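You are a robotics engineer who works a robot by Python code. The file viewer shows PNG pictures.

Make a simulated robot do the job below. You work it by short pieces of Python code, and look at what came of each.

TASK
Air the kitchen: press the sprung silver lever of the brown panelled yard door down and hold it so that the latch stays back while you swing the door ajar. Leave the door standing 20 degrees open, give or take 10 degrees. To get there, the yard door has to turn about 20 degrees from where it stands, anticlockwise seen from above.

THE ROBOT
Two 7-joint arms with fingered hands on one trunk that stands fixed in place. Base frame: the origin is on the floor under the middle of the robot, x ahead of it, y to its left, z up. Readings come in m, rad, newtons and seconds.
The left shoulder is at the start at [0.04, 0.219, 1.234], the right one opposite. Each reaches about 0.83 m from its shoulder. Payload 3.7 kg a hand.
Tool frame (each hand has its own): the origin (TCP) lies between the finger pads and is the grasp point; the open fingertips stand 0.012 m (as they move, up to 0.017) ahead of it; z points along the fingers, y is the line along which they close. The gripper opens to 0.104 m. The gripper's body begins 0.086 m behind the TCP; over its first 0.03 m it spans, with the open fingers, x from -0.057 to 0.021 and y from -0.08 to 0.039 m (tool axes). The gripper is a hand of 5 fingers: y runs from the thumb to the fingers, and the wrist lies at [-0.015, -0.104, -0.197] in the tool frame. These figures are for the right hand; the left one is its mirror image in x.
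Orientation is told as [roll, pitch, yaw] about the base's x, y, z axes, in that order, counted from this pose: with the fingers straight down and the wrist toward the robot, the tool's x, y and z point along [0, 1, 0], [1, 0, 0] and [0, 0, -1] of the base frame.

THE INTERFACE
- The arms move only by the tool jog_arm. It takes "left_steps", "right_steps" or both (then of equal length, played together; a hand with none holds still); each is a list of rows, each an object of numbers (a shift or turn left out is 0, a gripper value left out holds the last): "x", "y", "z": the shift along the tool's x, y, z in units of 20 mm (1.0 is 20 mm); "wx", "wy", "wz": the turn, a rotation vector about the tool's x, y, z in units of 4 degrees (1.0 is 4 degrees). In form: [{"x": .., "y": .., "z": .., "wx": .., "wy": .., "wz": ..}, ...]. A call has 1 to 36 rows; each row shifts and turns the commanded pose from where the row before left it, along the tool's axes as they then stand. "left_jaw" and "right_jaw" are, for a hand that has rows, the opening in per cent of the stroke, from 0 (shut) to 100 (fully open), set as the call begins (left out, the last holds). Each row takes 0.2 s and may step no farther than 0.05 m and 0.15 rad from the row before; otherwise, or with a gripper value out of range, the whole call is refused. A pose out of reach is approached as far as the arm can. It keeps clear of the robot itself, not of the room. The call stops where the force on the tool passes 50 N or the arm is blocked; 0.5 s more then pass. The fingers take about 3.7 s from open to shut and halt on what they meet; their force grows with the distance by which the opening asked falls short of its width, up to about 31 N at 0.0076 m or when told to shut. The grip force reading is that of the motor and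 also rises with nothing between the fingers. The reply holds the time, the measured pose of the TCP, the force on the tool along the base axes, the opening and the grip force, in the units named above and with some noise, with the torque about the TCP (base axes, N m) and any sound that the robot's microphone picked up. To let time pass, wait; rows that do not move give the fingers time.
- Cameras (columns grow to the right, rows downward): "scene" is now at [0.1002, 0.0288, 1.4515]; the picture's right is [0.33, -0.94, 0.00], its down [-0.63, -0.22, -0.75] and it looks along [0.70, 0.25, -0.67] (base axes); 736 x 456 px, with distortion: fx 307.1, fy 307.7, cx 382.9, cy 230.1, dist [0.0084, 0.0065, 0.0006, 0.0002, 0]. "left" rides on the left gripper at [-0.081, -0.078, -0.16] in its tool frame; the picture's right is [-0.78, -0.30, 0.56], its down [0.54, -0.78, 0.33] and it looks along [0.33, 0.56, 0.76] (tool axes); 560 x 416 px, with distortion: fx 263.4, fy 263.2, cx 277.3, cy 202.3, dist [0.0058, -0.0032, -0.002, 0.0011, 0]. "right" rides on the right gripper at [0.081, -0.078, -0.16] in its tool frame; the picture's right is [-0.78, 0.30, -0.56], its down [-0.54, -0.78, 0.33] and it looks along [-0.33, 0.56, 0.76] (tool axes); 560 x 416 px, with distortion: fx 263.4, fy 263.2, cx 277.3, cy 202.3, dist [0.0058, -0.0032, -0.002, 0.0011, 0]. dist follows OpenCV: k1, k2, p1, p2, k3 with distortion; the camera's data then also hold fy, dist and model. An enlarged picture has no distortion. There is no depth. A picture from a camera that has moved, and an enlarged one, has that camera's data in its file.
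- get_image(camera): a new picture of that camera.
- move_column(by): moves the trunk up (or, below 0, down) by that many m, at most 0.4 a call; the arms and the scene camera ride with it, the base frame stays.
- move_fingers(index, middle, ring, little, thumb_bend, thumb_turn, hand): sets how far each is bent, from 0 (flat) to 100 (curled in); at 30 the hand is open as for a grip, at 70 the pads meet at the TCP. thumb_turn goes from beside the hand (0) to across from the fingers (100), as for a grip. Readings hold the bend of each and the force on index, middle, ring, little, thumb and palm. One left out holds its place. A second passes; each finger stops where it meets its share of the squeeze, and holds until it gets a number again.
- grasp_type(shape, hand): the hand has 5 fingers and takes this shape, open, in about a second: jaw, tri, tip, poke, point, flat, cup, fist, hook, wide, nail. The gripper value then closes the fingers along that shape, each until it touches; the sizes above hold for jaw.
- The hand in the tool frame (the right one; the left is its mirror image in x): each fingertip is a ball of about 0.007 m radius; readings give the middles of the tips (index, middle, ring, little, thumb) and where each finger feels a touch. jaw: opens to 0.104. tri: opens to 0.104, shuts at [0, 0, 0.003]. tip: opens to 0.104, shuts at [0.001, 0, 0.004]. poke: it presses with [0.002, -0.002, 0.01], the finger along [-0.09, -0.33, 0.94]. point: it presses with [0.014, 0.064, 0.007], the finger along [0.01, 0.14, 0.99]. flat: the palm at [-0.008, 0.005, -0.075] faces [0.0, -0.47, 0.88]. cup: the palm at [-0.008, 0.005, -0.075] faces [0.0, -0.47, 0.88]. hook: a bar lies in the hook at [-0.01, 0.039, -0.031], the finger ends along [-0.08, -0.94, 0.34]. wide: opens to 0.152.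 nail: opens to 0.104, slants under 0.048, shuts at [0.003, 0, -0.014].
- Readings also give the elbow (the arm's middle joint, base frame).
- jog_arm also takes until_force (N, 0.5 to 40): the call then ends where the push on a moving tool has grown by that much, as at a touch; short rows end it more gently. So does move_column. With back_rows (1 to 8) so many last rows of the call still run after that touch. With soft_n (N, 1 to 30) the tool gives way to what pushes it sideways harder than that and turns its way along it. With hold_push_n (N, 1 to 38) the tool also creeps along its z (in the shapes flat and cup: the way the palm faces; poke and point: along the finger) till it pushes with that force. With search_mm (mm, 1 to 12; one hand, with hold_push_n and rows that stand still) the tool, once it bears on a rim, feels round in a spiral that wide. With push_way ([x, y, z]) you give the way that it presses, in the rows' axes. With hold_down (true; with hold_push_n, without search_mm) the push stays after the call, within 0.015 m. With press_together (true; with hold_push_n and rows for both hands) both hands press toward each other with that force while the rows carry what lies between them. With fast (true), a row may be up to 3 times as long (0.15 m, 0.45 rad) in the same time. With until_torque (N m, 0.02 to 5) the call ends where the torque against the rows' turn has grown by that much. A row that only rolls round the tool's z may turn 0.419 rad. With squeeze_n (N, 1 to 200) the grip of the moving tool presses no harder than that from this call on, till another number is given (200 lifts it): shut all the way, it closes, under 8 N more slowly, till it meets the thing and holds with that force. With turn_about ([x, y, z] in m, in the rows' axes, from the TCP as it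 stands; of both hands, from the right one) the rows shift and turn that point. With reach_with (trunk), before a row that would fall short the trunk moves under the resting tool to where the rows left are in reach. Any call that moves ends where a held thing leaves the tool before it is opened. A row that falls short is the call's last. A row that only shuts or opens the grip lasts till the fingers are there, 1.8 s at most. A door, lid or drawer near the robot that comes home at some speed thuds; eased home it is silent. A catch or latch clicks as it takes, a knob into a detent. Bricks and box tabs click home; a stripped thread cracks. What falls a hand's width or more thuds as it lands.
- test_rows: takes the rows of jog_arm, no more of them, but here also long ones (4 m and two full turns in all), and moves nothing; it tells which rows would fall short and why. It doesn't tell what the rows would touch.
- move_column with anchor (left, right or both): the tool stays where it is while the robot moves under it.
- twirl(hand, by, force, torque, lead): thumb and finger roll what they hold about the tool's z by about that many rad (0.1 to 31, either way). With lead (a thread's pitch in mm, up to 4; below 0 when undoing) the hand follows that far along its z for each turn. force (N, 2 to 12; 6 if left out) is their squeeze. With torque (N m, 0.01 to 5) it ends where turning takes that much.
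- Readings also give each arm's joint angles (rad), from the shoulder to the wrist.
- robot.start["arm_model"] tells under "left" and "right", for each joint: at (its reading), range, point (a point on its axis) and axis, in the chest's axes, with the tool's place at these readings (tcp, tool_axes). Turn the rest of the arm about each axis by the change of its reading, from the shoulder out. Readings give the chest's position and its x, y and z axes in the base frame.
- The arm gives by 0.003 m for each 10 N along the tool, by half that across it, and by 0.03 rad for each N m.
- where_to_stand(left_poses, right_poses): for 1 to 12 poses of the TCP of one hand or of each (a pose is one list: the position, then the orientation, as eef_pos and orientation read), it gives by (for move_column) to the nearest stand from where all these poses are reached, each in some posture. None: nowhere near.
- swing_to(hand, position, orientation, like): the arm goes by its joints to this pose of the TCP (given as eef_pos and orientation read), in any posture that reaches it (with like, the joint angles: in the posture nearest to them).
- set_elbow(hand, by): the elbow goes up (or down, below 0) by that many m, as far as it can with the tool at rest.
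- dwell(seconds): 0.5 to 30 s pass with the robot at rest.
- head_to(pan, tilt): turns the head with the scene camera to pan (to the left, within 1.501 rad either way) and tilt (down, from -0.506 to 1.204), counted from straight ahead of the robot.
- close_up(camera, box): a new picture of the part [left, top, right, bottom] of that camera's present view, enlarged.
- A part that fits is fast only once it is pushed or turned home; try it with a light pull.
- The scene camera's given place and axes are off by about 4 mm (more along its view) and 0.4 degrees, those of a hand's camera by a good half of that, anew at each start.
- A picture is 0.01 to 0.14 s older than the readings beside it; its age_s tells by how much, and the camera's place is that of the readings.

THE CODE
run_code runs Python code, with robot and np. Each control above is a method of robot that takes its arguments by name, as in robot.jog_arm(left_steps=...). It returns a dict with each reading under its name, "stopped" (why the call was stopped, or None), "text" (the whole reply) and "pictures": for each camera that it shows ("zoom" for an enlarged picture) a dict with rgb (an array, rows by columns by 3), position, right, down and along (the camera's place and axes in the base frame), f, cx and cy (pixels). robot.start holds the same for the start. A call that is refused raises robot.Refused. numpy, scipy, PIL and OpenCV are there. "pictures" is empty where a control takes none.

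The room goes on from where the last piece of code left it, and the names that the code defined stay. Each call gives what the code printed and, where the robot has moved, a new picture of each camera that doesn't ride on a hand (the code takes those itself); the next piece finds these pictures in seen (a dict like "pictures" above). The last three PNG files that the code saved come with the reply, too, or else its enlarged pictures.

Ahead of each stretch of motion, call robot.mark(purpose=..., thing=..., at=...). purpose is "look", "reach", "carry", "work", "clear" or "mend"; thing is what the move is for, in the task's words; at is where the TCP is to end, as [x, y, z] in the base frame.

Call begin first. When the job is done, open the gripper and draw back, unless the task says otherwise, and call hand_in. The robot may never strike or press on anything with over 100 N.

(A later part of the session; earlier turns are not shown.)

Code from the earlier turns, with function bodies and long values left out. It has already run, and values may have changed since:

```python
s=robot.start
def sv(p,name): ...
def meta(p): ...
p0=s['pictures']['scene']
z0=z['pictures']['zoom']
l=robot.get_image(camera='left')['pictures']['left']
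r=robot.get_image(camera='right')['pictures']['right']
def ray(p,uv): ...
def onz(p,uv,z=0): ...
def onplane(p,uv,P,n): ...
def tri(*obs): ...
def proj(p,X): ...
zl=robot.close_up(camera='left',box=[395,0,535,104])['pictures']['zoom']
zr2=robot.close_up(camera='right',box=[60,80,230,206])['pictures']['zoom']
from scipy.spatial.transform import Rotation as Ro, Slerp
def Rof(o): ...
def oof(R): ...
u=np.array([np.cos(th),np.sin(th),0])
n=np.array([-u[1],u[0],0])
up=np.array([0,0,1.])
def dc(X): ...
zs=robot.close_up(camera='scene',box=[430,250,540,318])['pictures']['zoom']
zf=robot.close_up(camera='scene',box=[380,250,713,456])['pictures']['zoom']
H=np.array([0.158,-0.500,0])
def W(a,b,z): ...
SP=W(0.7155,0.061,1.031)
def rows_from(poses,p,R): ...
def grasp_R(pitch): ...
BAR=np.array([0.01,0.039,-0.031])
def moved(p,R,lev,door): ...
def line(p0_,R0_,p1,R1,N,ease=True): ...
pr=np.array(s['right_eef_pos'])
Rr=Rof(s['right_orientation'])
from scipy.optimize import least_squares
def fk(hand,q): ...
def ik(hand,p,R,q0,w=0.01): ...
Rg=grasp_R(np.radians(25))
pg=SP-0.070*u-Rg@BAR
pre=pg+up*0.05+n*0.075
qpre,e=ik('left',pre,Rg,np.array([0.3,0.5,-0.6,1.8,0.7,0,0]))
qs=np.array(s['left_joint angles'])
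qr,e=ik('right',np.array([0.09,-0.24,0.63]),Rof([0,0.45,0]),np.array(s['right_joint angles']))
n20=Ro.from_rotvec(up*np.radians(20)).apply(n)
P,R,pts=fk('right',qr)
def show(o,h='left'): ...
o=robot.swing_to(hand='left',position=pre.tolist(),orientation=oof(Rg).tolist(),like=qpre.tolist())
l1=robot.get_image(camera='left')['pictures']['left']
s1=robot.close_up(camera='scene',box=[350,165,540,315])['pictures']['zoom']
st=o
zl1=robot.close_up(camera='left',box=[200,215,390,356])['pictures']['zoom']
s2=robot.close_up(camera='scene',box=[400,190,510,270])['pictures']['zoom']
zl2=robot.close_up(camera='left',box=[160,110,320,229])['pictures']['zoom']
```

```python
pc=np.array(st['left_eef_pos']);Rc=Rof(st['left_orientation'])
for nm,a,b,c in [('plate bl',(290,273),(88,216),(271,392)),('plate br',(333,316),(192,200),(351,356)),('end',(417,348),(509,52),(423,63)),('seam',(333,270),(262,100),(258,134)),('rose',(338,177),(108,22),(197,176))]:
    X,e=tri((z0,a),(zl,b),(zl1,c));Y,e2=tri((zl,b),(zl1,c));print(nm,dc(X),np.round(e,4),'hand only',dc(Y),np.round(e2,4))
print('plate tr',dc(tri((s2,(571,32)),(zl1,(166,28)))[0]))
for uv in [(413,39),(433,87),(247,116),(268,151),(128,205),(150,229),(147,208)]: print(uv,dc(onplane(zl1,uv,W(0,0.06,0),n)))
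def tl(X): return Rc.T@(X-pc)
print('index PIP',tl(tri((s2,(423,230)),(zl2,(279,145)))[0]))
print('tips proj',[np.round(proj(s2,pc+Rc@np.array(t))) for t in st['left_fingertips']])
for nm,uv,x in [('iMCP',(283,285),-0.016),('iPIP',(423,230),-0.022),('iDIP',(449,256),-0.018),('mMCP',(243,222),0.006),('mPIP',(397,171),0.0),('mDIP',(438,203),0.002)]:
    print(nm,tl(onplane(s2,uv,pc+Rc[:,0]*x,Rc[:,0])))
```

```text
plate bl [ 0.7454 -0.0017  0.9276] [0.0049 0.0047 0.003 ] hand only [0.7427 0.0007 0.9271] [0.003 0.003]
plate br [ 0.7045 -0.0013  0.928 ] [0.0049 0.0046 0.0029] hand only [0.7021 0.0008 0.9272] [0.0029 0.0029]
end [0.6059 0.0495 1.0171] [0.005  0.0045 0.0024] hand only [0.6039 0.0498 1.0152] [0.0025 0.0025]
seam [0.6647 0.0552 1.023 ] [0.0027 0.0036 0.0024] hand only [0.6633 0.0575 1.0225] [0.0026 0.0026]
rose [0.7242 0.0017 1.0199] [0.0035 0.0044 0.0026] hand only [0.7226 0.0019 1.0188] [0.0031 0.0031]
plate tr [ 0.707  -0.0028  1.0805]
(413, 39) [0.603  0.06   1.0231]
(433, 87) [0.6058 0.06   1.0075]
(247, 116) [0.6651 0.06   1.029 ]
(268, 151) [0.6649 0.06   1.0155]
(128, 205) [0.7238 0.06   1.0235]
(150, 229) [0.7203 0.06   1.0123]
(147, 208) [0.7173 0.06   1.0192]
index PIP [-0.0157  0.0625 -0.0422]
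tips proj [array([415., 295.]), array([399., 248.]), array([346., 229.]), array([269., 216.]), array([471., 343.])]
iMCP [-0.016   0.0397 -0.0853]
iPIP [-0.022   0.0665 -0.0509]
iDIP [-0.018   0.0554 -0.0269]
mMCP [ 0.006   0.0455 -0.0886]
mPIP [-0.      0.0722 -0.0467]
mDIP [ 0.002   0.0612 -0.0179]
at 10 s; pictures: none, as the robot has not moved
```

```python
def corr(p,c):
    q=dict(p);M=np.column_stack([p['right'],p['down'],p['along']]);M2=M@Ro.from_rotvec(c[3:]).as_matrix()
    q['position']=np.array(p['position'])+M@c[:3];q['right'],q['down'],q['along']=M2.T;return q
obs={'bl':[('s',z0,(290,273)),('l',zl,(88,216)),('l',zl1,(271,392))],
'br':[('s',z0,(333,316)),('l',zl,(192,200)),('l',zl1,(351,356))],
'end':[('s',z0,(417,348)),('l',zl,(509,52)),('l',zl1,(423,63)),('s',s2,(603,367))],
'rose':[('s',z0,(341,176)),('l',zl1,(197,176)),('s',s2,(501,130))],
'tr':[('s',s2,(571,32)),('l',zl1,(166,28)),('s',z0,(395,104))],
'pc':[('s',zs,(303,215)),('l',zl,(270,357))],
'fl':[('s',zf,(98,283)),('r',zr2,(219,252)),('l',l,(432,212))],
'pc2':[('s',zf,(376,253)),('r',r,(296,103))],
'pip':[('s',s2,(423,230)),('l',zl2,(279,145))]}
names=list(obs);X0=[tri(*[(p,uv) for _,p,uv in obs[k]])[0] for k in names]
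known=[('s',s2,(419,277),pc+Rc@np.array(st['left_fingertips'][0])),('s',s2,(480,321),pc+Rc@np.array(st['left_fingertips'][4])),('l',zl2,(428,78),pc+Rc@np.array(st['left_fingertips'][4]))]
def res(x):
    C={'s':x[:6],'l':x[6:12],'r':x[12:18]};out=[]
    for k,sc in (('s',1),('l',.6),('r',.6)): out+=list(C[k]/(sc*np.array([.003,.003,.005,.005,.005,.005])))
    for i,k in enumerate(names):
        X=x[18+3*i:21+3*i]
        for c,p,uv in obs[k]:
            o_,v=ray(corr(p,C[c]),uv);out+=list(np.cross(X-o_,v)/(0.0007+0.0015*np.linalg.norm(X-o_)))
        if k=='fl': out.append(X[2]/0.002)
    for c,p,uv,X in known:
        o_,v=ray(corr(p,C[c]),uv);out+=list(np.cross(X-o_,v)/0.0015)
    return np.array(out)
sol=least_squares(res,np.r_[np.zeros(18),np.ravel(X0)],x_scale=0.003);x=sol.x;CS,CL=x[:6],x[6:12]
print(sol.cost,x[:18].reshape(3,6))
for i,k in enumerate(names): print(k,dc(x[18+3*i:21+3*i]))
```

```text
7.826348805608916 [[-0.0006  0.0037 -0.0003 -0.0029 -0.002   0.0053]
 [ 0.0003 -0.0005  0.0059 -0.0015  0.0022 -0.001 ]
 [-0.0003 -0.001  -0.0002  0.0023  0.      0.0012]]
bl [0.7412 0.0045 0.9296]
br [0.7011 0.0051 0.93  ]
end [0.6054 0.0537 1.0163]
rose [0.722  0.005  1.0188]
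tr [0.7013 0.0039 1.0787]
pc [0.6755 0.0041 0.8256]
fl [ 0.7994  0.0115 -0.0004]
pc2 [0.4436 0.0005 0.8207]
pip [0.6175 0.1392 1.1042]
at 10 s; pictures: none, as the robot has not moved
```

```python
SP=W(0.721,0.054,1.019)
LM=W(0.721-0.072,0.054,1.021)
Rg=Ro.from_rotvec(-up*np.radians(16)).as_matrix()@grasp_R(np.radians(25))
def at(f,h): return LM-n*f+up*h-Rg@BAR
print('tips at entry',[np.round(dc(at(0.014,0)+Rg@np.array(t)),4) for t in st['left_fingertips']+[[0.011,0.056,-0.012]]])
pg=at(0.012,-0.003)
poses=line(pc,Rc,at(0.014,0.04),Rg,3)+[(pg,Rg)]+[moved(pg,Rg,a,0) for a in (15,30,45)]+[moved(pg,Rg,45,a) for a in (5,10,15,21)]+[moved(pg,Rg,a,21) for a in (30,15,0)]+[moved(at(0.014,0.045),Rg,0,21),moved(at(-0.06,0.045),Rg,0,21),moved(at(-0.08,0.0)+u*0.12,Rg,0,21)]
print(robot.test_rows(left_steps=rows_from(poses,pc,Rc))['text'])
q=np.array(st['left_joint angles'])
for p,R in poses:
    q,e=ik('left',p,R,q);pts=fk('left',q)[2];print(np.round(q,2),round(e,4),'elbow',np.round(pts[3],2),'wrist',np.round(pts[5],2),'cam',np.round(p+R@np.array([-0.081,-0.078,-0.16]),2))
```

```text
tips at entry [array([0.6284, 0.0349, 1.0094]), array([0.6447, 0.0222, 1.0104]), array([0.6638, 0.0252, 1.0078]), array([0.6867, 0.0362, 1.0045]), array([0.5929, 0.0622, 1.0335]), array([0.6432, 0.0163, 1.0284])]
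left hand would fall short: row 2, 3, 4, 5, 6 (row 2: joint 7 at its end (1 is at the shoulder); short by 0.016 m and 0.052 rad; another posture of the arm reaches the last pose; with reach_with the robot looks for a place from which the rows are in reach)
left fingertips at the last pose, as now bent (base frame): [[0.354, 0.231, 1.008], [0.371, 0.241, 1.009], [0.378, 0.259, 1.006], [0.377, 0.284, 1.003], [0.315, 0.21, 1.032]]
[ 1.07  0.74 -1.61  1.69 -1.69 -0.54  2.85] 0.0002 elbow [0.26 0.42 1.11] wrist [0.42 0.19 1.02] cam [0.37 0.09 1.02]
[ 1.39  0.55 -2.06  1.53 -1.58 -0.79  3.  ] 0.0466 elbow [0.31 0.37 1.17] wrist [0.45 0.17 1.01] cam [0.41 0.09 1.02]
[ 1.39  0.48 -2.06  1.47 -1.57 -0.78  3.  ] 0.1264 elbow [0.32 0.35 1.17] wrist [0.46 0.15 1.01] cam [0.44 0.08 1.01]
[ 1.34  0.43 -2.13  1.39 -1.57 -0.87  3.  ] 0.1412 elbow [0.33 0.34 1.16] wrist [0.45 0.15 0.97] cam [0.44 0.08 0.97]
[ 1.45  0.31 -2.41  1.23 -1.57 -1.    3.  ] 0.0808 elbow [0.34 0.3  1.18] wrist [0.48 0.17 0.96] cam [0.45 0.09 0.94]
[ 1.47  0.23 -2.57  1.05 -1.62 -1.05  3.  ] 0.0144 elbow [0.35 0.28 1.19] wrist [0.52 0.19 0.96] cam [0.46 0.11 0.92]
[ 1.47  0.23 -2.57  0.99 -1.72 -0.98  2.87] 0.0 elbow [0.35 0.28 1.19] wrist [0.53 0.2  0.97] cam [0.49 0.13 0.9 ]
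[ 1.54  0.42 -2.55  1.35 -1.6  -0.95  2.57] 0.0002 elbow [0.33 0.34 1.21] wrist [0.47 0.23 0.97] cam [0.43 0.16 0.9 ]
[ 1.57  0.58 -2.57  1.62 -1.5  -0.96  2.31] 0.0001 elbow [0.31 0.38 1.22] wrist [0.4  0.25 0.97] cam [0.37 0.18 0.9 ]
[ 1.55  0.75 -2.57  1.85 -1.44 -0.97  2.08] 0.0001 elbow [0.28 0.43 1.21] wrist [0.34 0.27 0.97] cam [0.31 0.19 0.9 ]
[ 1.47  0.95 -2.57  2.07 -1.43 -1.02  1.83] 0.0001 elbow [0.23 0.47 1.2 ] wrist [0.25 0.29 0.97] cam [0.24 0.21 0.9 ]
[ 1.4   0.92 -2.52  2.07 -1.46 -1.11  2.05] 0.0001 elbow [0.24 0.46 1.18] wrist [0.25 0.27 0.96] cam [0.23 0.18 0.92]
[ 1.35  0.9  -2.47  2.08 -1.48 -1.2   2.25] 0.0 elbow [0.24 0.46 1.17] wrist [0.24 0.26 0.96] cam [0.22 0.16 0.94]
[ 1.3   0.88 -2.42  2.1  -1.47 -1.27  2.45] 0.0 elbow [0.24 0.46 1.16] wrist [0.24 0.24 0.96] cam [0.21 0.14 0.97]
[ 1.43  0.96 -2.42  2.24 -1.41 -1.19  2.4 ] 0.0001 elbow [0.23 0.47 1.19] wrist [0.24 0.24 1.01] cam [0.21 0.14 1.01]
[ 1.39  1.14 -2.56  2.37 -1.62 -1.22  2.36] 0.0001 elbow [0.18 0.5  1.19] wrist [0.17 0.27 1.01] cam [0.14 0.17 1.01]
[ 1.42  1.37 -2.57  2.01 -1.96 -1.19  2.91] 0.0002 elbow [0.11 0.53 1.21] wrist [0.2  0.39 0.96] cam [0.17 0.29 0.97]
at 10 s; pictures: scene
```

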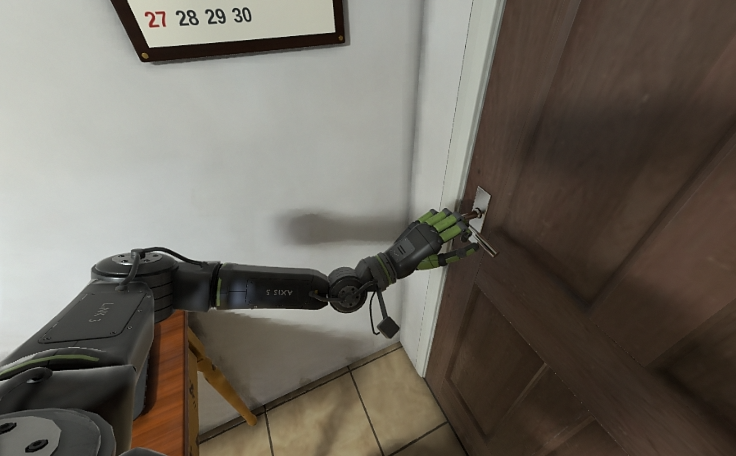

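```python
def jac(q):
    P,R,_=fk('left',q);J=[]
    for i in range(7):
        d=np.zeros(7);d[i]=1e-5;P2,R2,_=fk('left',q+d);J.append(np.r_[(P2-P)*3,Ro.from_matrix(R2@R.T).as_rotvec()]/1e-5)
    return np.array(J).T
for sg in (1,-1):
    q=np.array(st['left_joint angles']);prev=None;print('dir',sg)
    for k in range(60):
        v=np.linalg.svd(jac(q))[2][-1]
        if prev is None: v=v*sg*np.sign(v[0])
        elif v@prev<0: v=-v
        prev=v;q,e=ik('left',pc,Rc,q+0.1*v)
        if e>0.005: break
        if k%3==2: print(np.round(q,2),np.round(fk('left',q)[2][3],3))
def path(Rg):
    def at(f,h): return LM-n*f+up*h-Rg@BAR
    pg=at(0.012,-0.003)
    return line(pc,Rc,at(0.014,0.04),Rg,3)+[(pg,Rg)]+[moved(pg,Rg,a,0) for a in (15,30,45)]+[moved(pg,Rg,45,a) for a in (5,10,15,21)]+[moved(pg,Rg,a,21) for a in (30,15,0)]+[moved(at(0.014,0.045),Rg,0,21),moved(at(-0.06,0.045),Rg,0,21)]
for pitch,yaw in [(25,0),(25,8),(35,8),(35,16),(45,16),(15,16),(5,16)]:
    R_=Ro.from_rotvec(-up*np.radians(yaw)).as_matrix()@grasp_R(np.radians(pitch))
    print(pitch,yaw,robot.test_rows(left_steps=rows_from(path(R_),pc,Rc))['text'].split('\n')[0][:200])
```

```text
dir 1
[ 1.15  0.81 -1.74  1.84 -1.44 -0.66  2.6 ] [0.252 0.435 1.135]
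[ 1.31  0.78 -1.95  1.84 -1.38 -0.78  2.63] [0.269 0.428 1.164]
[ 1.45  0.72 -2.15  1.84 -1.31 -0.91  2.67] [0.287 0.416 1.194]
[ 1.59  0.64 -2.35  1.84 -1.24 -1.05  2.72] [0.304 0.396 1.224]
[ 1.7   0.53 -2.53  1.84 -1.16 -1.2   2.79] [0.32  0.368 1.253]
[ 1.72  0.5  -2.57  1.84 -1.14 -1.22  2.8 ] [0.323 0.362 1.258]
[ 1.72  0.5  -2.57  1.84 -1.14 -1.22  2.8 ] [0.323 0.362 1.258]
[ 1.72  0.5  -2.57  1.84 -1.14 -1.22  2.8 ] [0.323 0.362 1.258]
[ 1.72  0.5  -2.57  1.84 -1.14 -1.22  2.8 ] [0.323 0.362 1.258]
[ 1.72  0.5  -2.57  1.84 -1.14 -1.22  2.8 ] [0.323 0.362 1.258]
[ 1.72  0.5  -2.57  1.84 -1.14 -1.22  2.8 ] [0.323 0.362 1.258]
[ 1.72  0.5  -2.57  1.84 -1.14 -1.22  2.8 ] [0.323 0.362 1.258]
[ 1.72  0.5  -2.57  1.84 -1.14 -1.22  2.8 ] [0.323 0.362 1.258]
[ 1.72  0.5  -2.57  1.84 -1.14 -1.22  2.8 ] [0.323 0.362 1.258]
[ 1.72  0.5  -2.57  1.84 -1.14 -1.22  2.8 ] [0.323 0.362 1.258]
[ 1.72  0.5  -2.57  1.84 -1.14 -1.22  2.8 ] [0.323 0.362 1.258]
[ 1.72  0.5  -2.57  1.84 -1.14 -1.22  2.8 ] [0.323 0.362 1.258]
[ 1.72  0.5  -2.57  1.84 -1.14 -1.22  2.8 ] [0.323 0.362 1.258]
[ 1.72  0.5  -2.57  1.84 -1.14 -1.22  2.8 ] [0.323 0.362 1.258]
[ 1.72  0.5  -2.57  1.84 -1.14 -1.22  2.8 ] [0.323 0.362 1.258]
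dir -1
[ 0.83  0.8  -1.32  1.84 -1.58 -0.42  2.58] [0.216 0.433 1.078]
[ 0.68  0.76 -1.12  1.84 -1.68 -0.3   2.6 ] [0.199 0.425 1.05 ]
[ 0.56  0.71 -0.95  1.84 -1.84 -0.19  2.68] [0.184 0.413 1.026]
[ 0.49  0.67 -0.85  1.84 -2.04 -0.13  2.84] [0.174 0.404 1.012]
[ 0.46  0.65 -0.81  1.84 -2.23 -0.1   3.  ] [0.169 0.399 1.005]
[ 0.46  0.65 -0.81  1.84 -2.23 -0.1   3.  ] [0.169 0.399 1.005]
[ 0.46  0.65 -0.81  1.84 -2.23 -0.1   3.  ] [0.169 0.399 1.005]
[ 0.46  0.65 -0.81  1.84 -2.23 -0.1   3.  ] [0.169 0.399 1.005]
[ 0.46  0.65 -0.81  1.84 -2.23 -0.1   3.  ] [0.169 0.399 1.005]
[ 0.46  0.65 -0.81  1.84 -2.23 -0.1   3.  ] [0.169 0.399 1.005]
[ 0.46  0.65 -0.81  1.84 -2.23 -0.1   3.  ] [0.169 0.399 1.005]
[ 0.46  0.65 -0.81  1.84 -2.23 -0.1   3.  ] [0.169 0.399 1.005]
[ 0.46  0.65 -0.81  1.84 -2.23 -0.1   3.  ] [0.169 0.399 1.005]
[ 0.46  0.65 -0.81  1.84 -2.23 -0.1   3.  ] [0.169 0.399 1.005]
[ 0.46  0.65 -0.81  1.84 -2.23 -0.1   3.  ] [0.169 0.399 1.005]
[ 0.46  0.65 -0.81  1.84 -2.23 -0.1   3.  ] [0.169 0.399 1.005]
[ 0.46  0.65 -0.81  1.84 -2.23 -0.1   3.  ] [0.169 0.399 1.005]
[ 0.46  0.65 -0.81  1.84 -2.23 -0.1   3.  ] [0.169 0.399 1.005]
[ 0.46  0.65 -0.81  1.84 -2.23 -0.1   3.  ] [0.169 0.399 1.005]
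[ 0.46  0.65 -0.81  1.84 -2.23 -0.1   3.  ] [0.169 0.399 1.005]
25 0 every row is in reach
25 8 left hand would fall short: row 3, 4, 5 (row 3: joint 7 at its end (1 is at the shoulder); short by 0.009 m and 0.017 rad; another posture of the arm reaches the last pose; with reach_with the robot l
35 8 left hand would fall short: row 4, 16 (row 4: joint 7 at its end (1 is at the shoulder); short by 0.01 m and 0.0 rad; the last pose is in reach with the trunk moved by -0.4 m; with reach_with the robo
35 16 left hand would fall short: row 2, 3, 4, 5, 6 (row 2: joint 7 at its end (1 is at the shoulder); short by 0.009 m and 0.035 rad; another posture of the arm reaches the last pose; with reach_with the r
45 16 left hand would fall short: row 2, 3, 4, 5, 16 (row 2: joint 7 at its end (1 is at the shoulder); short by 0.005 m and 0.035 rad; the last pose is in reach with the trunk moved by -0.35 m; with reach_
15 16 left hand would fall short: row 2, 3, 4, 5, 6, 7 (row 2: joint 7 at its end (1 is at the shoulder); short by 0.02 m and 0.07 rad; another posture of the arm reaches the last pose; with reach_with the 
5 16 left hand would fall short: row 2, 3, 4, 5, 6, 7, 8 (row 2: joint 7 at its end (1 is at the shoulder); short by 0.028 m and 0.105 rad; another posture of the arm reaches the last pose; with reach_with
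at 10 s; pictures: scene
```

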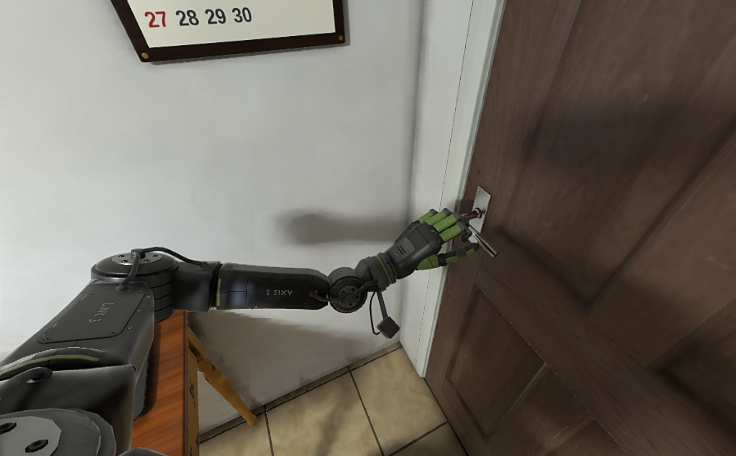

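```python
LM=W(0.721-0.076,0.054,1.021)
Rg=Ro.from_rotvec(-n*np.radians(8)).as_matrix()@grasp_R(np.radians(25))
t=robot.test_rows(left_steps=rows_from(path(Rg),pc,Rc))['text'];print(t)
assert t.startswith('every row')
tgt=at(0.010,0.036)
robot.mark(purpose='reach',thing='silver lever of the yard door',at=at(0.010,-0.005).tolist())
o=robot.move_fingers(hand='left',little=25); show(o)
o=robot.jog_arm(left_steps=rows_from(line(pc,Rc,tgt,Rg,7),pc,Rc)); show(o); st=o
l2=robot.close_up(camera='left',box=[160,100,380,263])['pictures']['zoom']; sv(l2,'l2.png')
s3=robot.close_up(camera='scene',box=[425,185,545,270])['pictures']['zoom']; sv(s3,'s3.png')
```

```text
every row is in reach
left fingertips at the last pose, as now bent (base frame): [[0.329, 0.111, 1.051], [0.342, 0.124, 1.055], [0.343, 0.144, 1.054], [0.336, 0.168, 1.053], [0.295, 0.077, 1.069]]
t 11.0 stopped None
   left_eef_pos [0.5284, 0.0283, 1.0334]
   left_orientation [0.003, -1.132, -0.794]
   left_force [0.6, -0.6, 0.5]
   left_mean force [0.0, 0.13, 0.2]
   left_wrist_torque [0.02, -0.01, 0.0]
   left_gripper_width 0.0364
   left_finger_force 0.1
   left_shape fingers
   left_bend [60.0, 53.0, 58.0, 59.0, 77.0, 13.0]
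   left_finger forces [0.0, 0.1, 0.1, 0.0, 0.0, 0.0]
   left_fingertips [[-0.0084, 0.033, -0.0165], [0.0108, 0.0371, -0.0099], [0.0283, 0.0313, -0.0162], [0.045, 0.0264, -0.02], [-0.0501, 0.0478, -0.0416]]
   left_joint angles [0.983, 0.815, -1.529, 1.836, -1.508, -0.546, 2.585]
   left_elbow [0.2361, 0.4371, 1.1053]
t 12.9 stopped None
   left_eef_pos [0.5975, -0.0315, 1.0071]
   left_orientation [0.316, -1.118, -1.076]
   left_force [0.3, 0.1, 0.4]
   left_wrist_torque [0.02, 0.0, 0.01]
   left_gripper_width 0.0364
   left_finger_force 0.0
   left_shape fingers
   left_bend [60.0, 53.0, 58.0, 29.0, 77.0, 13.0]
   left_finger forces [0.0, 0.0, 0.0, 0.0, 0.1, 0.0]
   left_fingertips [[-0.0084, 0.033, -0.0165], [0.0108, 0.0371, -0.0099], [0.0283, 0.0313, -0.0162], [0.0479, 0.057, -0.0186], [-0.0501, 0.0478, -0.0416]]
   left_joint angles [1.038, 0.527, -1.557, 1.461, -1.667, -0.536, 2.663]
   left_elbow [0.2862, 0.362, 1.0909]
at 13 s; pictures: scene, l2.png, s3.png
```

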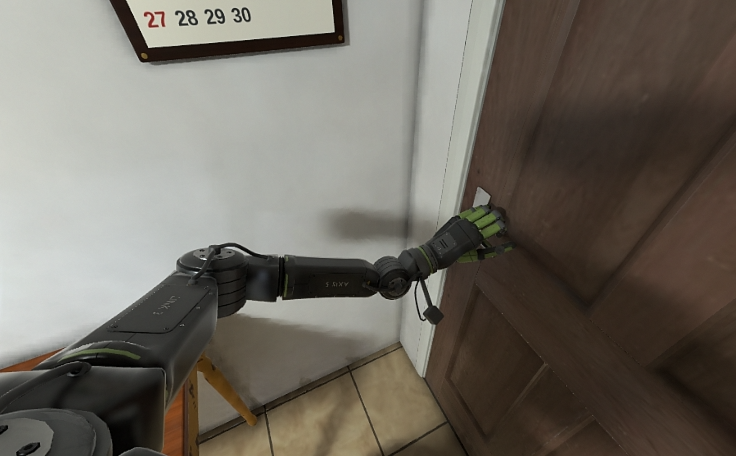

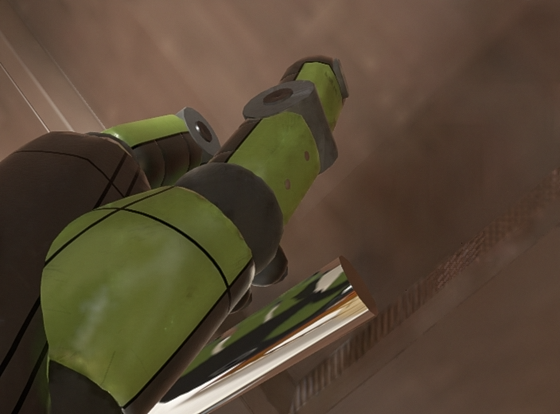

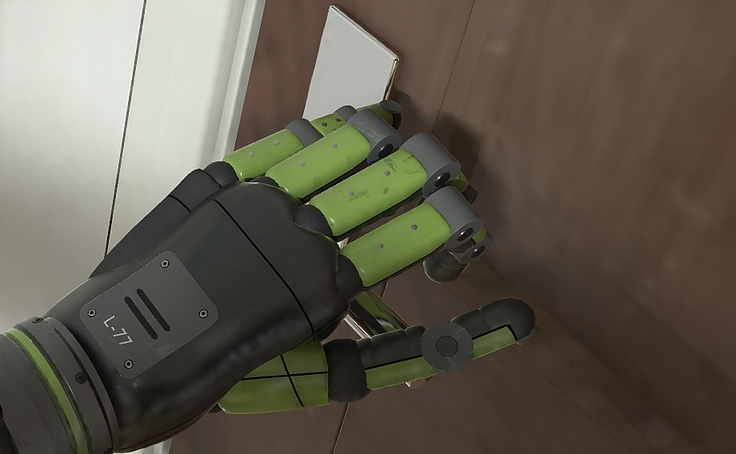

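```python
X,e=tri((corr(z0,CS),(417,348)),(corr(zl,CL),(509,52)),(corr(zl1,CL),(423,63)),(corr(l2,CL),(358,287)));print(dc(X),e)
assert abs(dc(X)[1]-0.054)<0.004 and abs(dc(X)[0]-0.605)<0.005
def cur(o): return np.array(o['left_eef_pos']),Rof(o['left_orientation'])
o=robot.jog_arm(left_steps=rows_from(line(tgt,Rg,at(0.010,-0.014),Rg,10,ease=False),tgt,Rg),until_force=3); print(o['text'].split('right_eef')[0]); print(o['stopped']); st=o
pc,Rc=cur(o); print('bar pt',dc(pc+Rc@BAR))
l2=robot.close_up(camera='left',box=[160,100,380,263])['pictures']['zoom']; sv(l2,'l2.png')
s3=robot.close_up(camera='scene',box=[425,195,545,280])['pictures']['zoom']; sv(s3,'s3.png')
```

```text
[0.6056 0.0531 1.0158] [0.0006154060617968198, 0.0013749252201921262, 0.00025288768191322286, 0.0009256088708572931]
time: 15.2
left_eef_pos: [0.5982, -0.0329, 0.9707]
left_orientation: [0.316, -1.116, -1.076]
left_force: [0.0, 0.5, 0.4]
left_wrist_torque: [0.01, -0.01, -0.02]
left_gripper_width: 0.0364
left_finger_force: 0.4
left_shape: fingers
left_bend: [60.0, 53.0, 58.0, 29.0, 77.0, 13.0]
left_finger forces: [0.0, 0.0, 0.0, 0.5, 0.0, 0.0]
left_fingertips: [[-0.0084, 0.033, -0.0165], [0.0108, 0.0371, -0.0099], [0.0283, 0.0313, -0.0162], [0.0483, 0.0581, -0.0203], [-0.0501, 0.0478, -0.0416]]
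left_touch: [-, -, -, [0.0471, 0.0363, -0.0478], -]
left_joint angles: [1.005, 0.485, -1.604, 1.361, -1.756, -0.609, 2.749]
left_elbow: [0.2848, 0.3494, 1.078]

stopped in row 9 (left hand): the force on the tool changed by as much as was asked; the commanded pose now lies on the row's line, as far along as the tool got
bar pt [0.6457 0.0428 1.02  ]
at 15 s; pictures: scene, l2.png, s3.png
```

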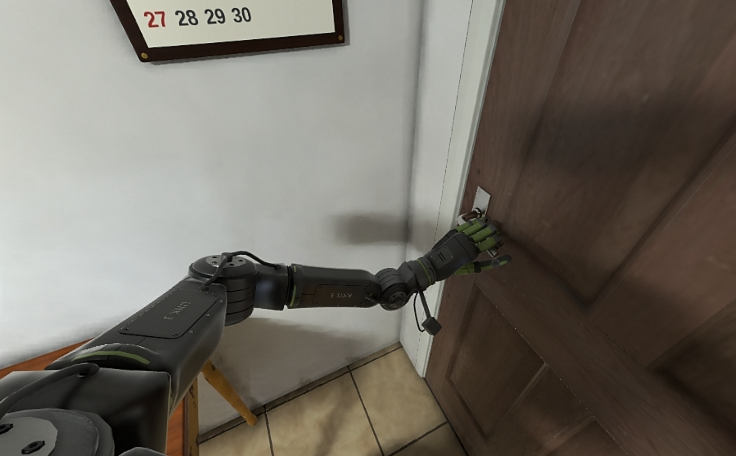

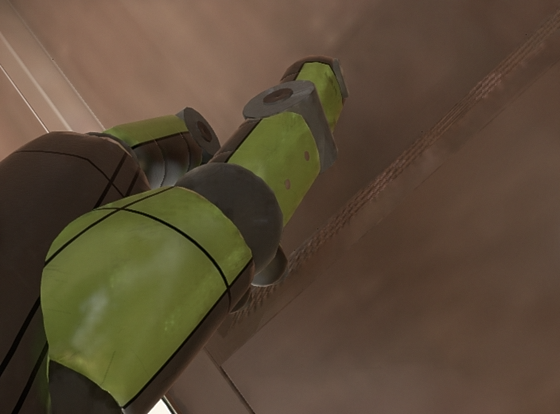

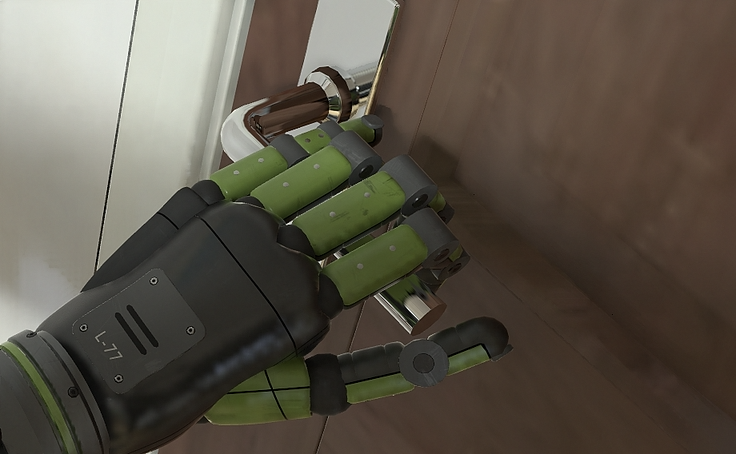

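```python
pg=at(0.010,-0.007)
robot.mark(purpose='work',thing='press the silver lever down',at=moved(pg,Rg,35,0)[0].tolist())
poses=[moved(at(0.010,-0.001-0.006*min(1,a/6)),Rg,a,0) for a in np.arange(3,25,3)]
o=robot.jog_arm(left_steps=rows_from(poses,pc,Rg),until_force=25); print(o['text'].split('right_eef')[0]); print(o['stopped'],o['text'].split('head pan')[1]); st=o
pc,Rc=cur(o); print('bar pt',dc(pc+Rc@BAR))
l2=robot.get_image(camera='left')['pictures']['left']; sv(l2,'l2.png')
s3=robot.close_up(camera='scene',box=[415,200,535,285])['pictures']['zoom']; sv(s3,'s3.png')
```

```text
time: 17.5
left_eef_pos: [0.6147, -0.0109, 0.9394]
left_orientation: [0.98, -0.877, -1.636]
left_force: [-2.0, -1.2, 3.4]
left_wrist_torque: [0.05, 0.05, 0.03]
left_gripper_width: 0.0364
left_finger_force: 1.9
left_shape: fingers
left_bend: [60.0, 53.0, 58.0, 17.0, 77.0, 13.0]
left_finger forces: [0.8, 0.0, 0.0, 2.7, 0.0, 0.1]
left_fingertips: [[-0.0084, 0.033, -0.0165], [0.0108, 0.0371, -0.0099], [0.0283, 0.0313, -0.0162], [0.0464, 0.0656, -0.0248], [-0.0501, 0.0478, -0.0416]]
left_touch: [[-0.0103, 0.0453, -0.0465], -, -, [0.046, 0.0393, -0.0487], -]
left_joint angles: [1.04, 0.457, -1.703, 1.203, -1.969, -0.675, 2.615]
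left_elbow: [0.2892, 0.344, 1.0825]

None , tilt: [0.337, 0.73]
bar pt [0.6523 0.0467 0.9857]
at 18 s; pictures: scene, l2.png, s3.png
```

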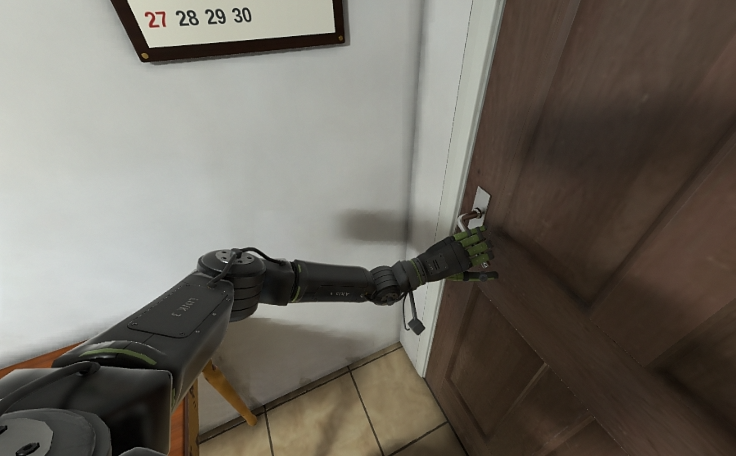

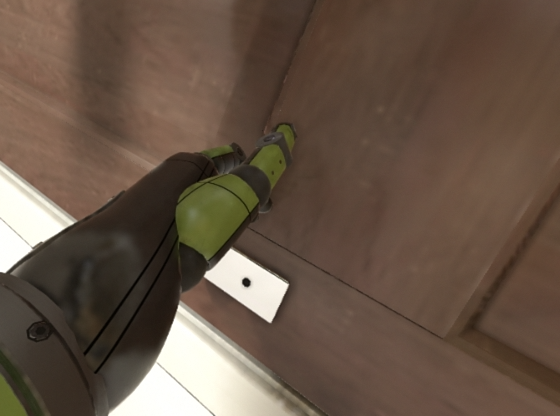

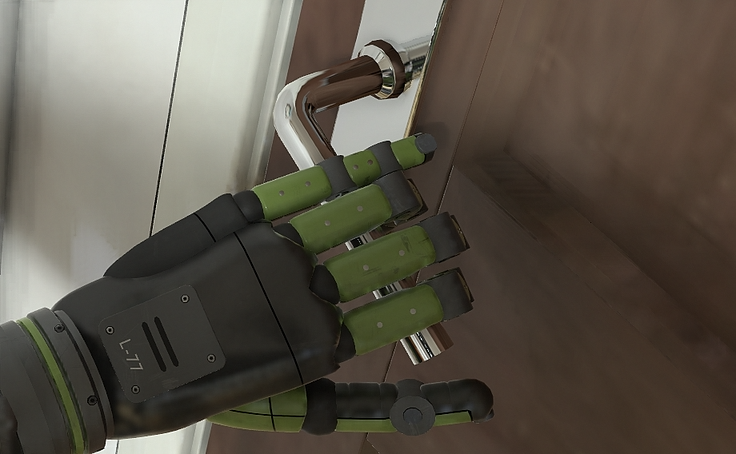

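```python
print('lever end',dc(onplane(corr(s3,CS),(431,352),SP,n)))
pc_,Rc_=poses[-1]
angs=np.arange(26,62,2)
poses=[moved(pg,Rg,a,0) for a in angs]
rows=rows_from(poses,pc_,Rc_);print(robot.test_rows(left_steps=rows)['text'])
robot.mark(purpose='work',thing='press the silver lever down',at=moved(pg,Rg,45,0)[0].tolist())
o=robot.jog_arm(left_steps=rows,until_force=7); print(o['text'].split('right_eef')[0]); print(o['stopped'],o['text'].split('head pan')[1]); st=o
pc,Rc=cur(o); print('bar pt',dc(pc+Rc@BAR),'hand turned',np.degrees(Ro.from_matrix(Rc@Rg.T).as_rotvec()@-n))
s3=robot.close_up(camera='scene',box=[405,200,535,292])['pictures']['zoom']; sv(s3,'s3.png')
```

```text
lever end [0.6182 0.054  0.9715]
every row is in reach
left fingertips at the last pose, as now bent (base frame): [[0.63, 0.004, 0.93], [0.639, 0.003, 0.947], [0.64, 0.015, 0.962], [0.627, -0.007, 0.993], [0.591, -0.012, 0.9]]
time: 20.5
left_eef_pos: [0.6353, 0.0076, 0.9303]
left_orientation: [1.264, -0.595, -1.836]
left_force: [-2.5, -0.9, 3.8]
left_wrist_torque: [-0.01, 0.1, -0.02]
left_gripper_width: 0.0357
left_finger_force: 2.6
left_shape: fingers
left_bend: [57.0, 53.0, 58.0, 26.0, 77.0, 13.0]
left_finger forces: [4.6, 0.0, 0.1, 0.1, 0.0, 0.1]
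left_fingertips: [[-0.0078, 0.0353, -0.0158], [0.0108, 0.0371, -0.0099], [0.0283, 0.0313, -0.0162], [0.0557, 0.0593, -0.0215], [-0.0501, 0.0478, -0.0416]]
left_touch: [[-0.0111, 0.0482, -0.0496], -, -, -, -]
left_joint angles: [1.08, 0.433, -1.772, 1.073, -2.115, -0.721, 2.482]
left_elbow: [0.2963, 0.3315, 1.0911]

stopped in row 12 (left hand): the force on the tool changed by as much as was asked; the commanded pose now lies on the row's line, as far along as the tool got , tilt: [0.337, 0.73]
stopped in row 12 (left hand): the force on the tool changed by as much as was asked; the commanded pose now lies on the row's line, as far along as the tool got
bar pt [0.6652 0.0458 0.9678] hand turned 44.139099803670156
at 21 s; pictures: scene, s3.png
```

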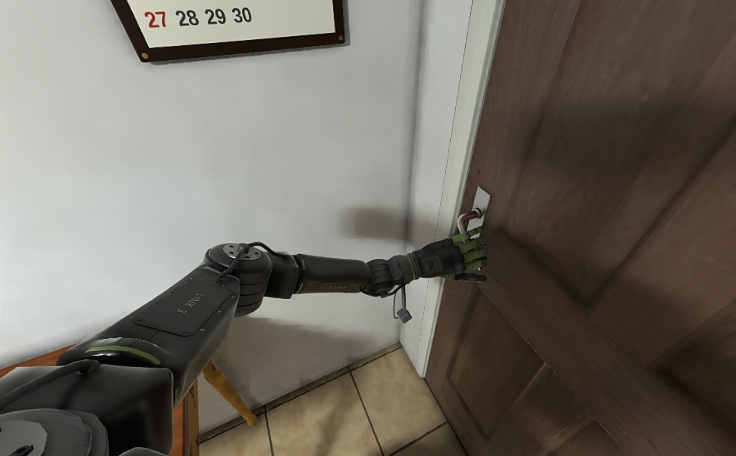

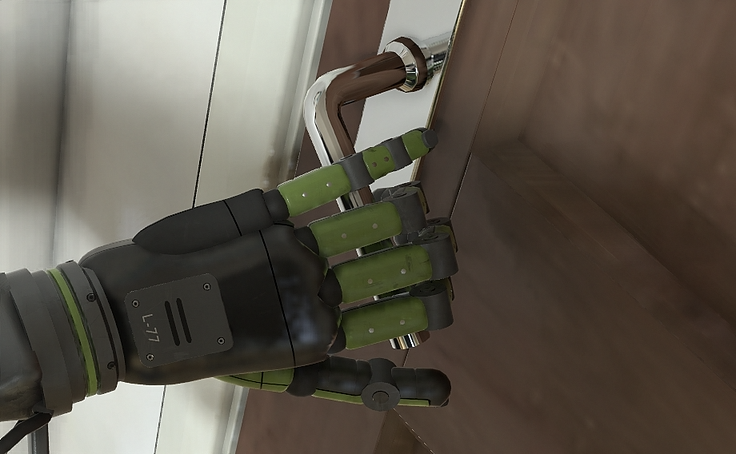

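```python
E=dc(onplane(corr(s3,CS),(411,342),SP,n));print('lever end',E,np.degrees(np.arctan2(1.019-E[2],0.721-E[0]))-1.3)
H=W(0.0,0.010,0);print(H)
def swing(p,R,d):
    B=Ro.from_rotvec(up*np.radians(d)).as_matrix();return H+B@(p-H),B@R
pd_,Rd_=moved(pc,Rc,1.0,0)
poses=[swing(pd_,Rd_,d) for d in np.arange(0.5,4.1,0.5)]
robot.mark(purpose='work',thing='swing the yard door ajar with the lever held down',at=swing(pd_,Rd_,20.5)[0].tolist())
o=robot.jog_arm(left_steps=rows_from(poses,pc,Rc),until_force=18); print(o['text'].split('right_eef')[0]); print(o['stopped'],o['text'].split('head pan')[1]); st=o
s3=robot.close_up(camera='scene',box=[375,190,535,303])['pictures']['zoom']; sv(s3,'s3.png')
l2=robot.get_image(camera='left')['pictures']['left']; sv(l2,'l2.png')
```

```text
lever end [0.635  0.054  0.9434] 40.03178506802144
[ 0.1573 -0.5005  0.    ]
time: 22.9
left_eef_pos: [0.6003, 0.0394, 0.9319]
left_orientation: [1.273, -0.571, -1.772]
left_force: [-3.8, -3.0, 2.6]
left_wrist_torque: [-0.02, 0.13, 0.06]
left_gripper_width: 0.0357
left_finger_force: 2.4
left_shape: fingers
left_bend: [57.0, 53.0, 58.0, 26.0, 77.0, 13.0]
left_finger forces: [5.4, 0.0, 0.0, 0.0, 0.0, 0.0]
left_fingertips: [[-0.0078, 0.0353, -0.0158], [0.0108, 0.0371, -0.0099], [0.0283, 0.0313, -0.0162], [0.0557, 0.0593, -0.0215], [-0.0501, 0.0478, -0.0416]]
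left_touch: [[-0.0115, 0.0487, -0.0479], -, -, -, -]
left_joint angles: [0.998, 0.6, -1.676, 1.337, -2.016, -0.635, 2.232]
left_elbow: [0.268, 0.3816, 1.0865]

None , tilt: [0.337, 0.73]
at 23 s; pictures: scene, s3.png, l2.png
```

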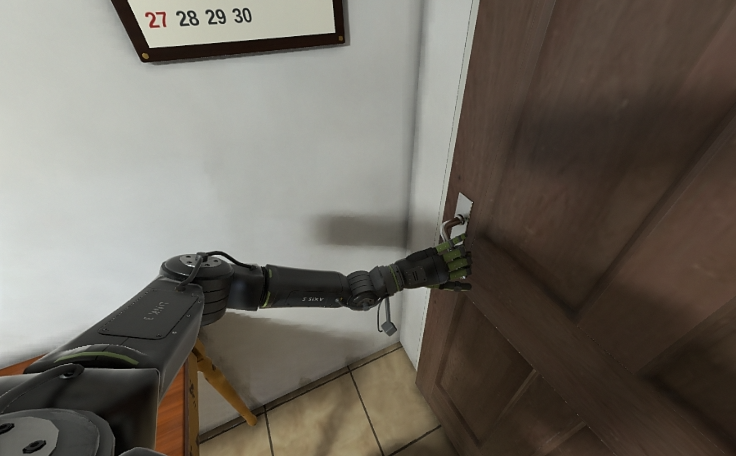

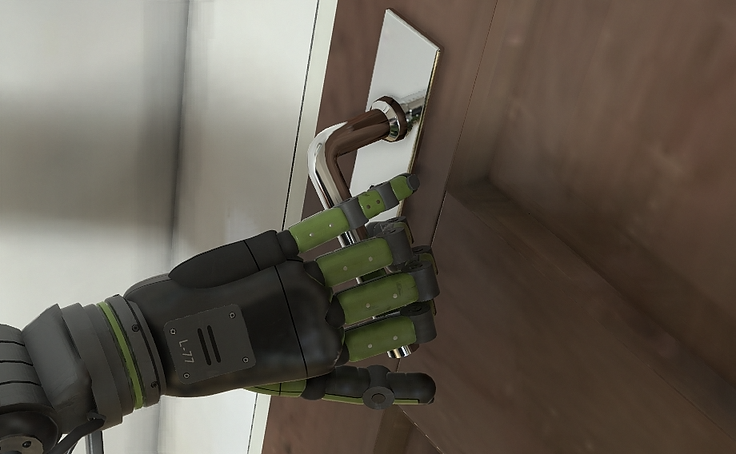

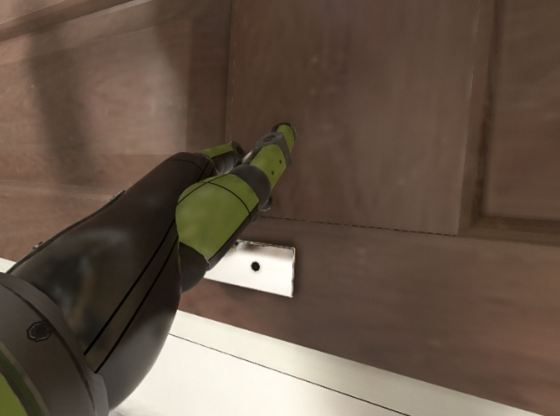

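```python
TR=W(0.7013,0.0039,1.0787)
def door_ang(p,uv,ref=TR):
    X=onz(corr(p,CS),uv,ref[2]);a=X-H;b=ref-H
    return np.degrees(np.arctan2(a[1],a[0])-np.arctan2(b[1],b[0])),np.hypot(*a[:2])-np.hypot(*b[:2])
print(door_ang(s3,(439,48)))
pc_,Rc_=poses[-1]
ts=np.arange(1,25)/24
poses=[swing(pd_,Rd_,4+16.1*(t*t*(3-2*t))) for t in ts]
rows=rows_from(poses,pc_,Rc_);t=robot.test_rows(left_steps=rows)['text'];print(t);assert t.startswith('every')
o=robot.jog_arm(left_steps=rows); print(o['text']); st=o
l2=robot.get_image(camera='left')['pictures']['left']; sv(l2,'l2.png')
s3=robot.close_up(camera='scene',box=[250,220,430,347])['pictures']['zoom']; sv(s3,'s3.png')
r2=robot.get_image(camera='right')['pictures']['right']; sv(r2,'r2.png')
```

```text
(np.float64(3.8676861980480246), np.float64(-0.0002197575290290299))
every row is in reach
left fingertips at the last pose, as now bent (base frame): [[0.419, 0.111, 0.945], [0.429, 0.118, 0.96], [0.428, 0.134, 0.972], [0.431, 0.126, 1.011], [0.385, 0.079, 0.925]]
time: 27.9
left_eef_pos: [0.4323, 0.1404, 0.9325]
left_orientation: [1.275, -0.57, -1.489]
left_force: [-1.8, -5.5, 3.9]
left_wrist_torque: [0.02, 0.11, 0.13]
left_gripper_width: 0.0349
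left_finger_force: 3.7
left_shape: fingers
left_bend: [56.0, 53.0, 58.0, 26.0, 77.0, 13.0]
left_finger forces: [7.2, 0.0, 0.1, 0.0, 0.1, 0.1]
left_fingertips: [[-0.009, 0.0356, -0.016], [0.0108, 0.0371, -0.0099], [0.0283, 0.0313, -0.0162], [0.0557, 0.0593, -0.0215], [-0.0501, 0.0478, -0.0416]]
left_touch: [[-0.012, 0.0495, -0.0477], -, -, -, -]
left_joint angles: [0.524, 1.042, -1.491, 2.012, -1.641, -0.808, 1.471]
left_elbow: [0.1313, 0.4827, 1.0817]
right_eef_pos: [0.0904, -0.2408, 0.6293]
right_orientation: [-0.001, 0.446, 0.0]
right_force: [-0.9, 1.1, 0.0]
right_wrist_torque: [-0.01, 0.02, 0.04]
right_gripper_width: 0.1035
right_finger_force: 0.1
right_shape: jaw
right_bend: [30.0, 30.0, 30.0, 30.0, 30.0, 97.0]
right_finger forces: [0.0, 0.0, 0.0, 0.0, 0.0, 0.1]
right_fingertips: [[0.0058, 0.0579, 0.0028], [-0.0111, 0.0597, 0.0039], [-0.0277, 0.0583, -0.0001], [-0.0432, 0.057, -0.019], [-0.0005, -0.0593, 0.0022]]
right_joint angles: [-0.756, 0.454, -0.255, 1.908, 0.049, -0.885, 0.483]
right_elbow: [-0.1436, -0.3538, 1.0131]
left joints allow a turn about the tool's z of: [3.491, -3.84]
trunk travel left (down, up): [-0.472, -0.001]
chest position: [-0.0016, -0.0013, 1.2348]
chest axes: [[1.0, -0.0001, 0.0011], [0.0001, 1.0, 0.0008], [-0.0011, -0.0008, 1.0]]
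head pan, tilt: [0.337, 0.73]
at 28 s; pictures: scene, l2.png, s3.png, r2.png
```

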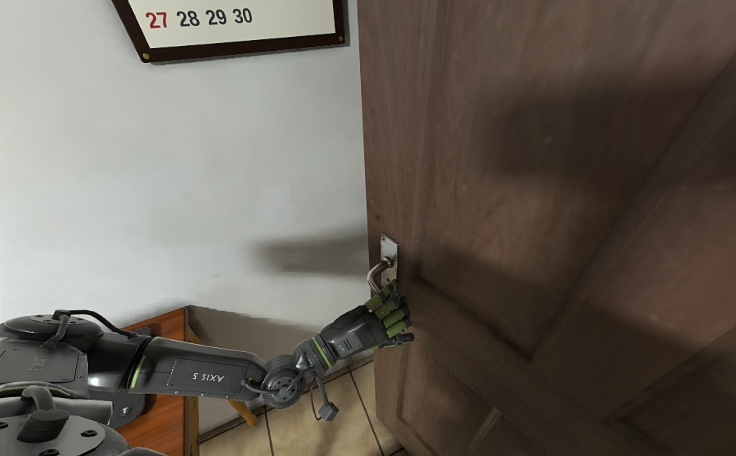

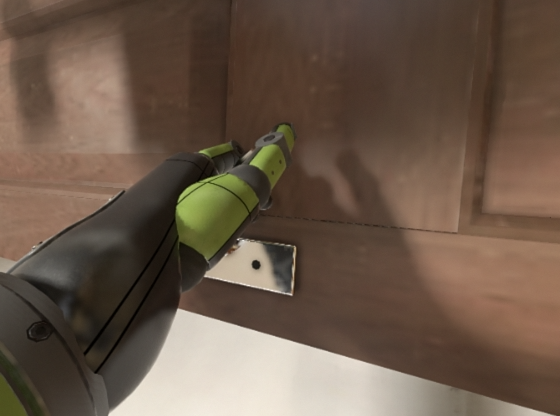

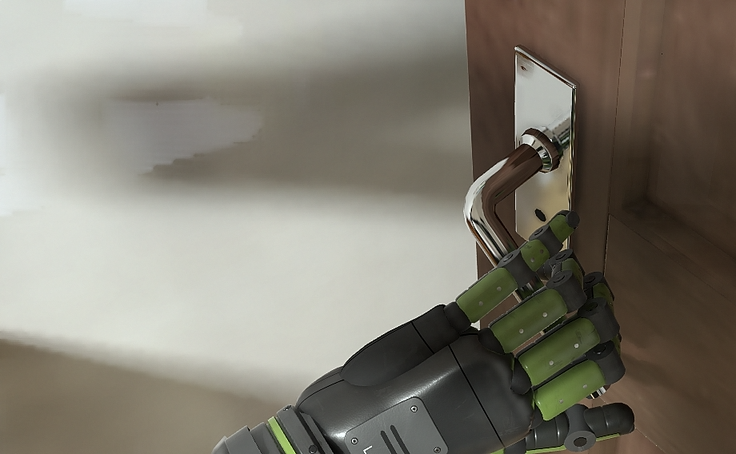

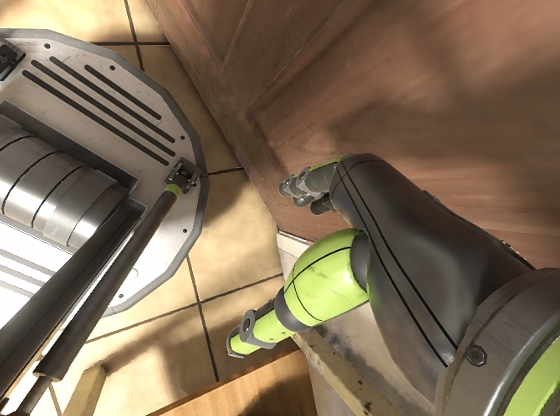

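```python
da=door_ang(s3,(574,86));print(da)
DA=20.1
pc_,Rc_=poses[-1]
poses=[moved(at(0.009,-0.007),Rg,a,DA) for a in (43,39,34,29,24,19,14,9,5,2)]+[moved(at(0.009,h),Rg,0,DA) for h in (-0.003,0.007,0.019,0.031,0.042)]
rows=rows_from(poses,pc_,Rc_);t=robot.test_rows(left_steps=rows)['text'];print(t);assert t.startswith('every')
robot.mark(purpose='clear',thing='let the silver lever up and unhook',at=poses[-1][0].tolist())
o=robot.jog_arm(left_steps=rows); print(o['text'].split('right_eef')[0]); print(o['stopped'],o['text'].split('head pan')[1]); st=o
l2=robot.get_image(camera='left')['pictures']['left']; sv(l2,'l2.png')
s3=robot.close_up(camera='scene',box=[300,220,460,333])['pictures']['zoom']; sv(s3,'s3.png')
```

```text
(np.float64(19.935038649861184), np.float64(-0.002654573781684433))
every row is in reach
left fingertips at the last pose, as now bent (base frame): [[0.405, 0.077, 1.05], [0.418, 0.092, 1.051], [0.419, 0.112, 1.051], [0.435, 0.13, 1.082], [0.37, 0.045, 1.065]]
time: 32.0
left_eef_pos: [0.4121, 0.0916, 1.011]
left_orientation: [0.342, -1.108, -0.748]
left_force: [0.7, 0.2, 1.0]
left_wrist_torque: [0.0, 0.0, -0.06]
left_gripper_width: 0.0365
left_finger_force: 0.1
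left_shape: fingers
left_bend: [59.0, 53.0, 58.0, 26.0, 77.0, 13.0]
left_finger forces: [0.0, 0.0, 0.1, 0.1, 0.1, 0.0]
left_fingertips: [[-0.0078, 0.0342, -0.0158], [0.0108, 0.0371, -0.0099], [0.0283, 0.0313, -0.0162], [0.0557, 0.0593, -0.0215], [-0.0501, 0.0478, -0.0416]]
left_joint angles: [0.49, 0.991, -1.386, 2.285, -1.311, -0.923, 1.792]
left_elbow: [0.1324, 0.4755, 1.0706]

None , tilt: [0.337, 0.73]
heard: thud
at 32 s; pictures: scene, l2.png, s3.png
```

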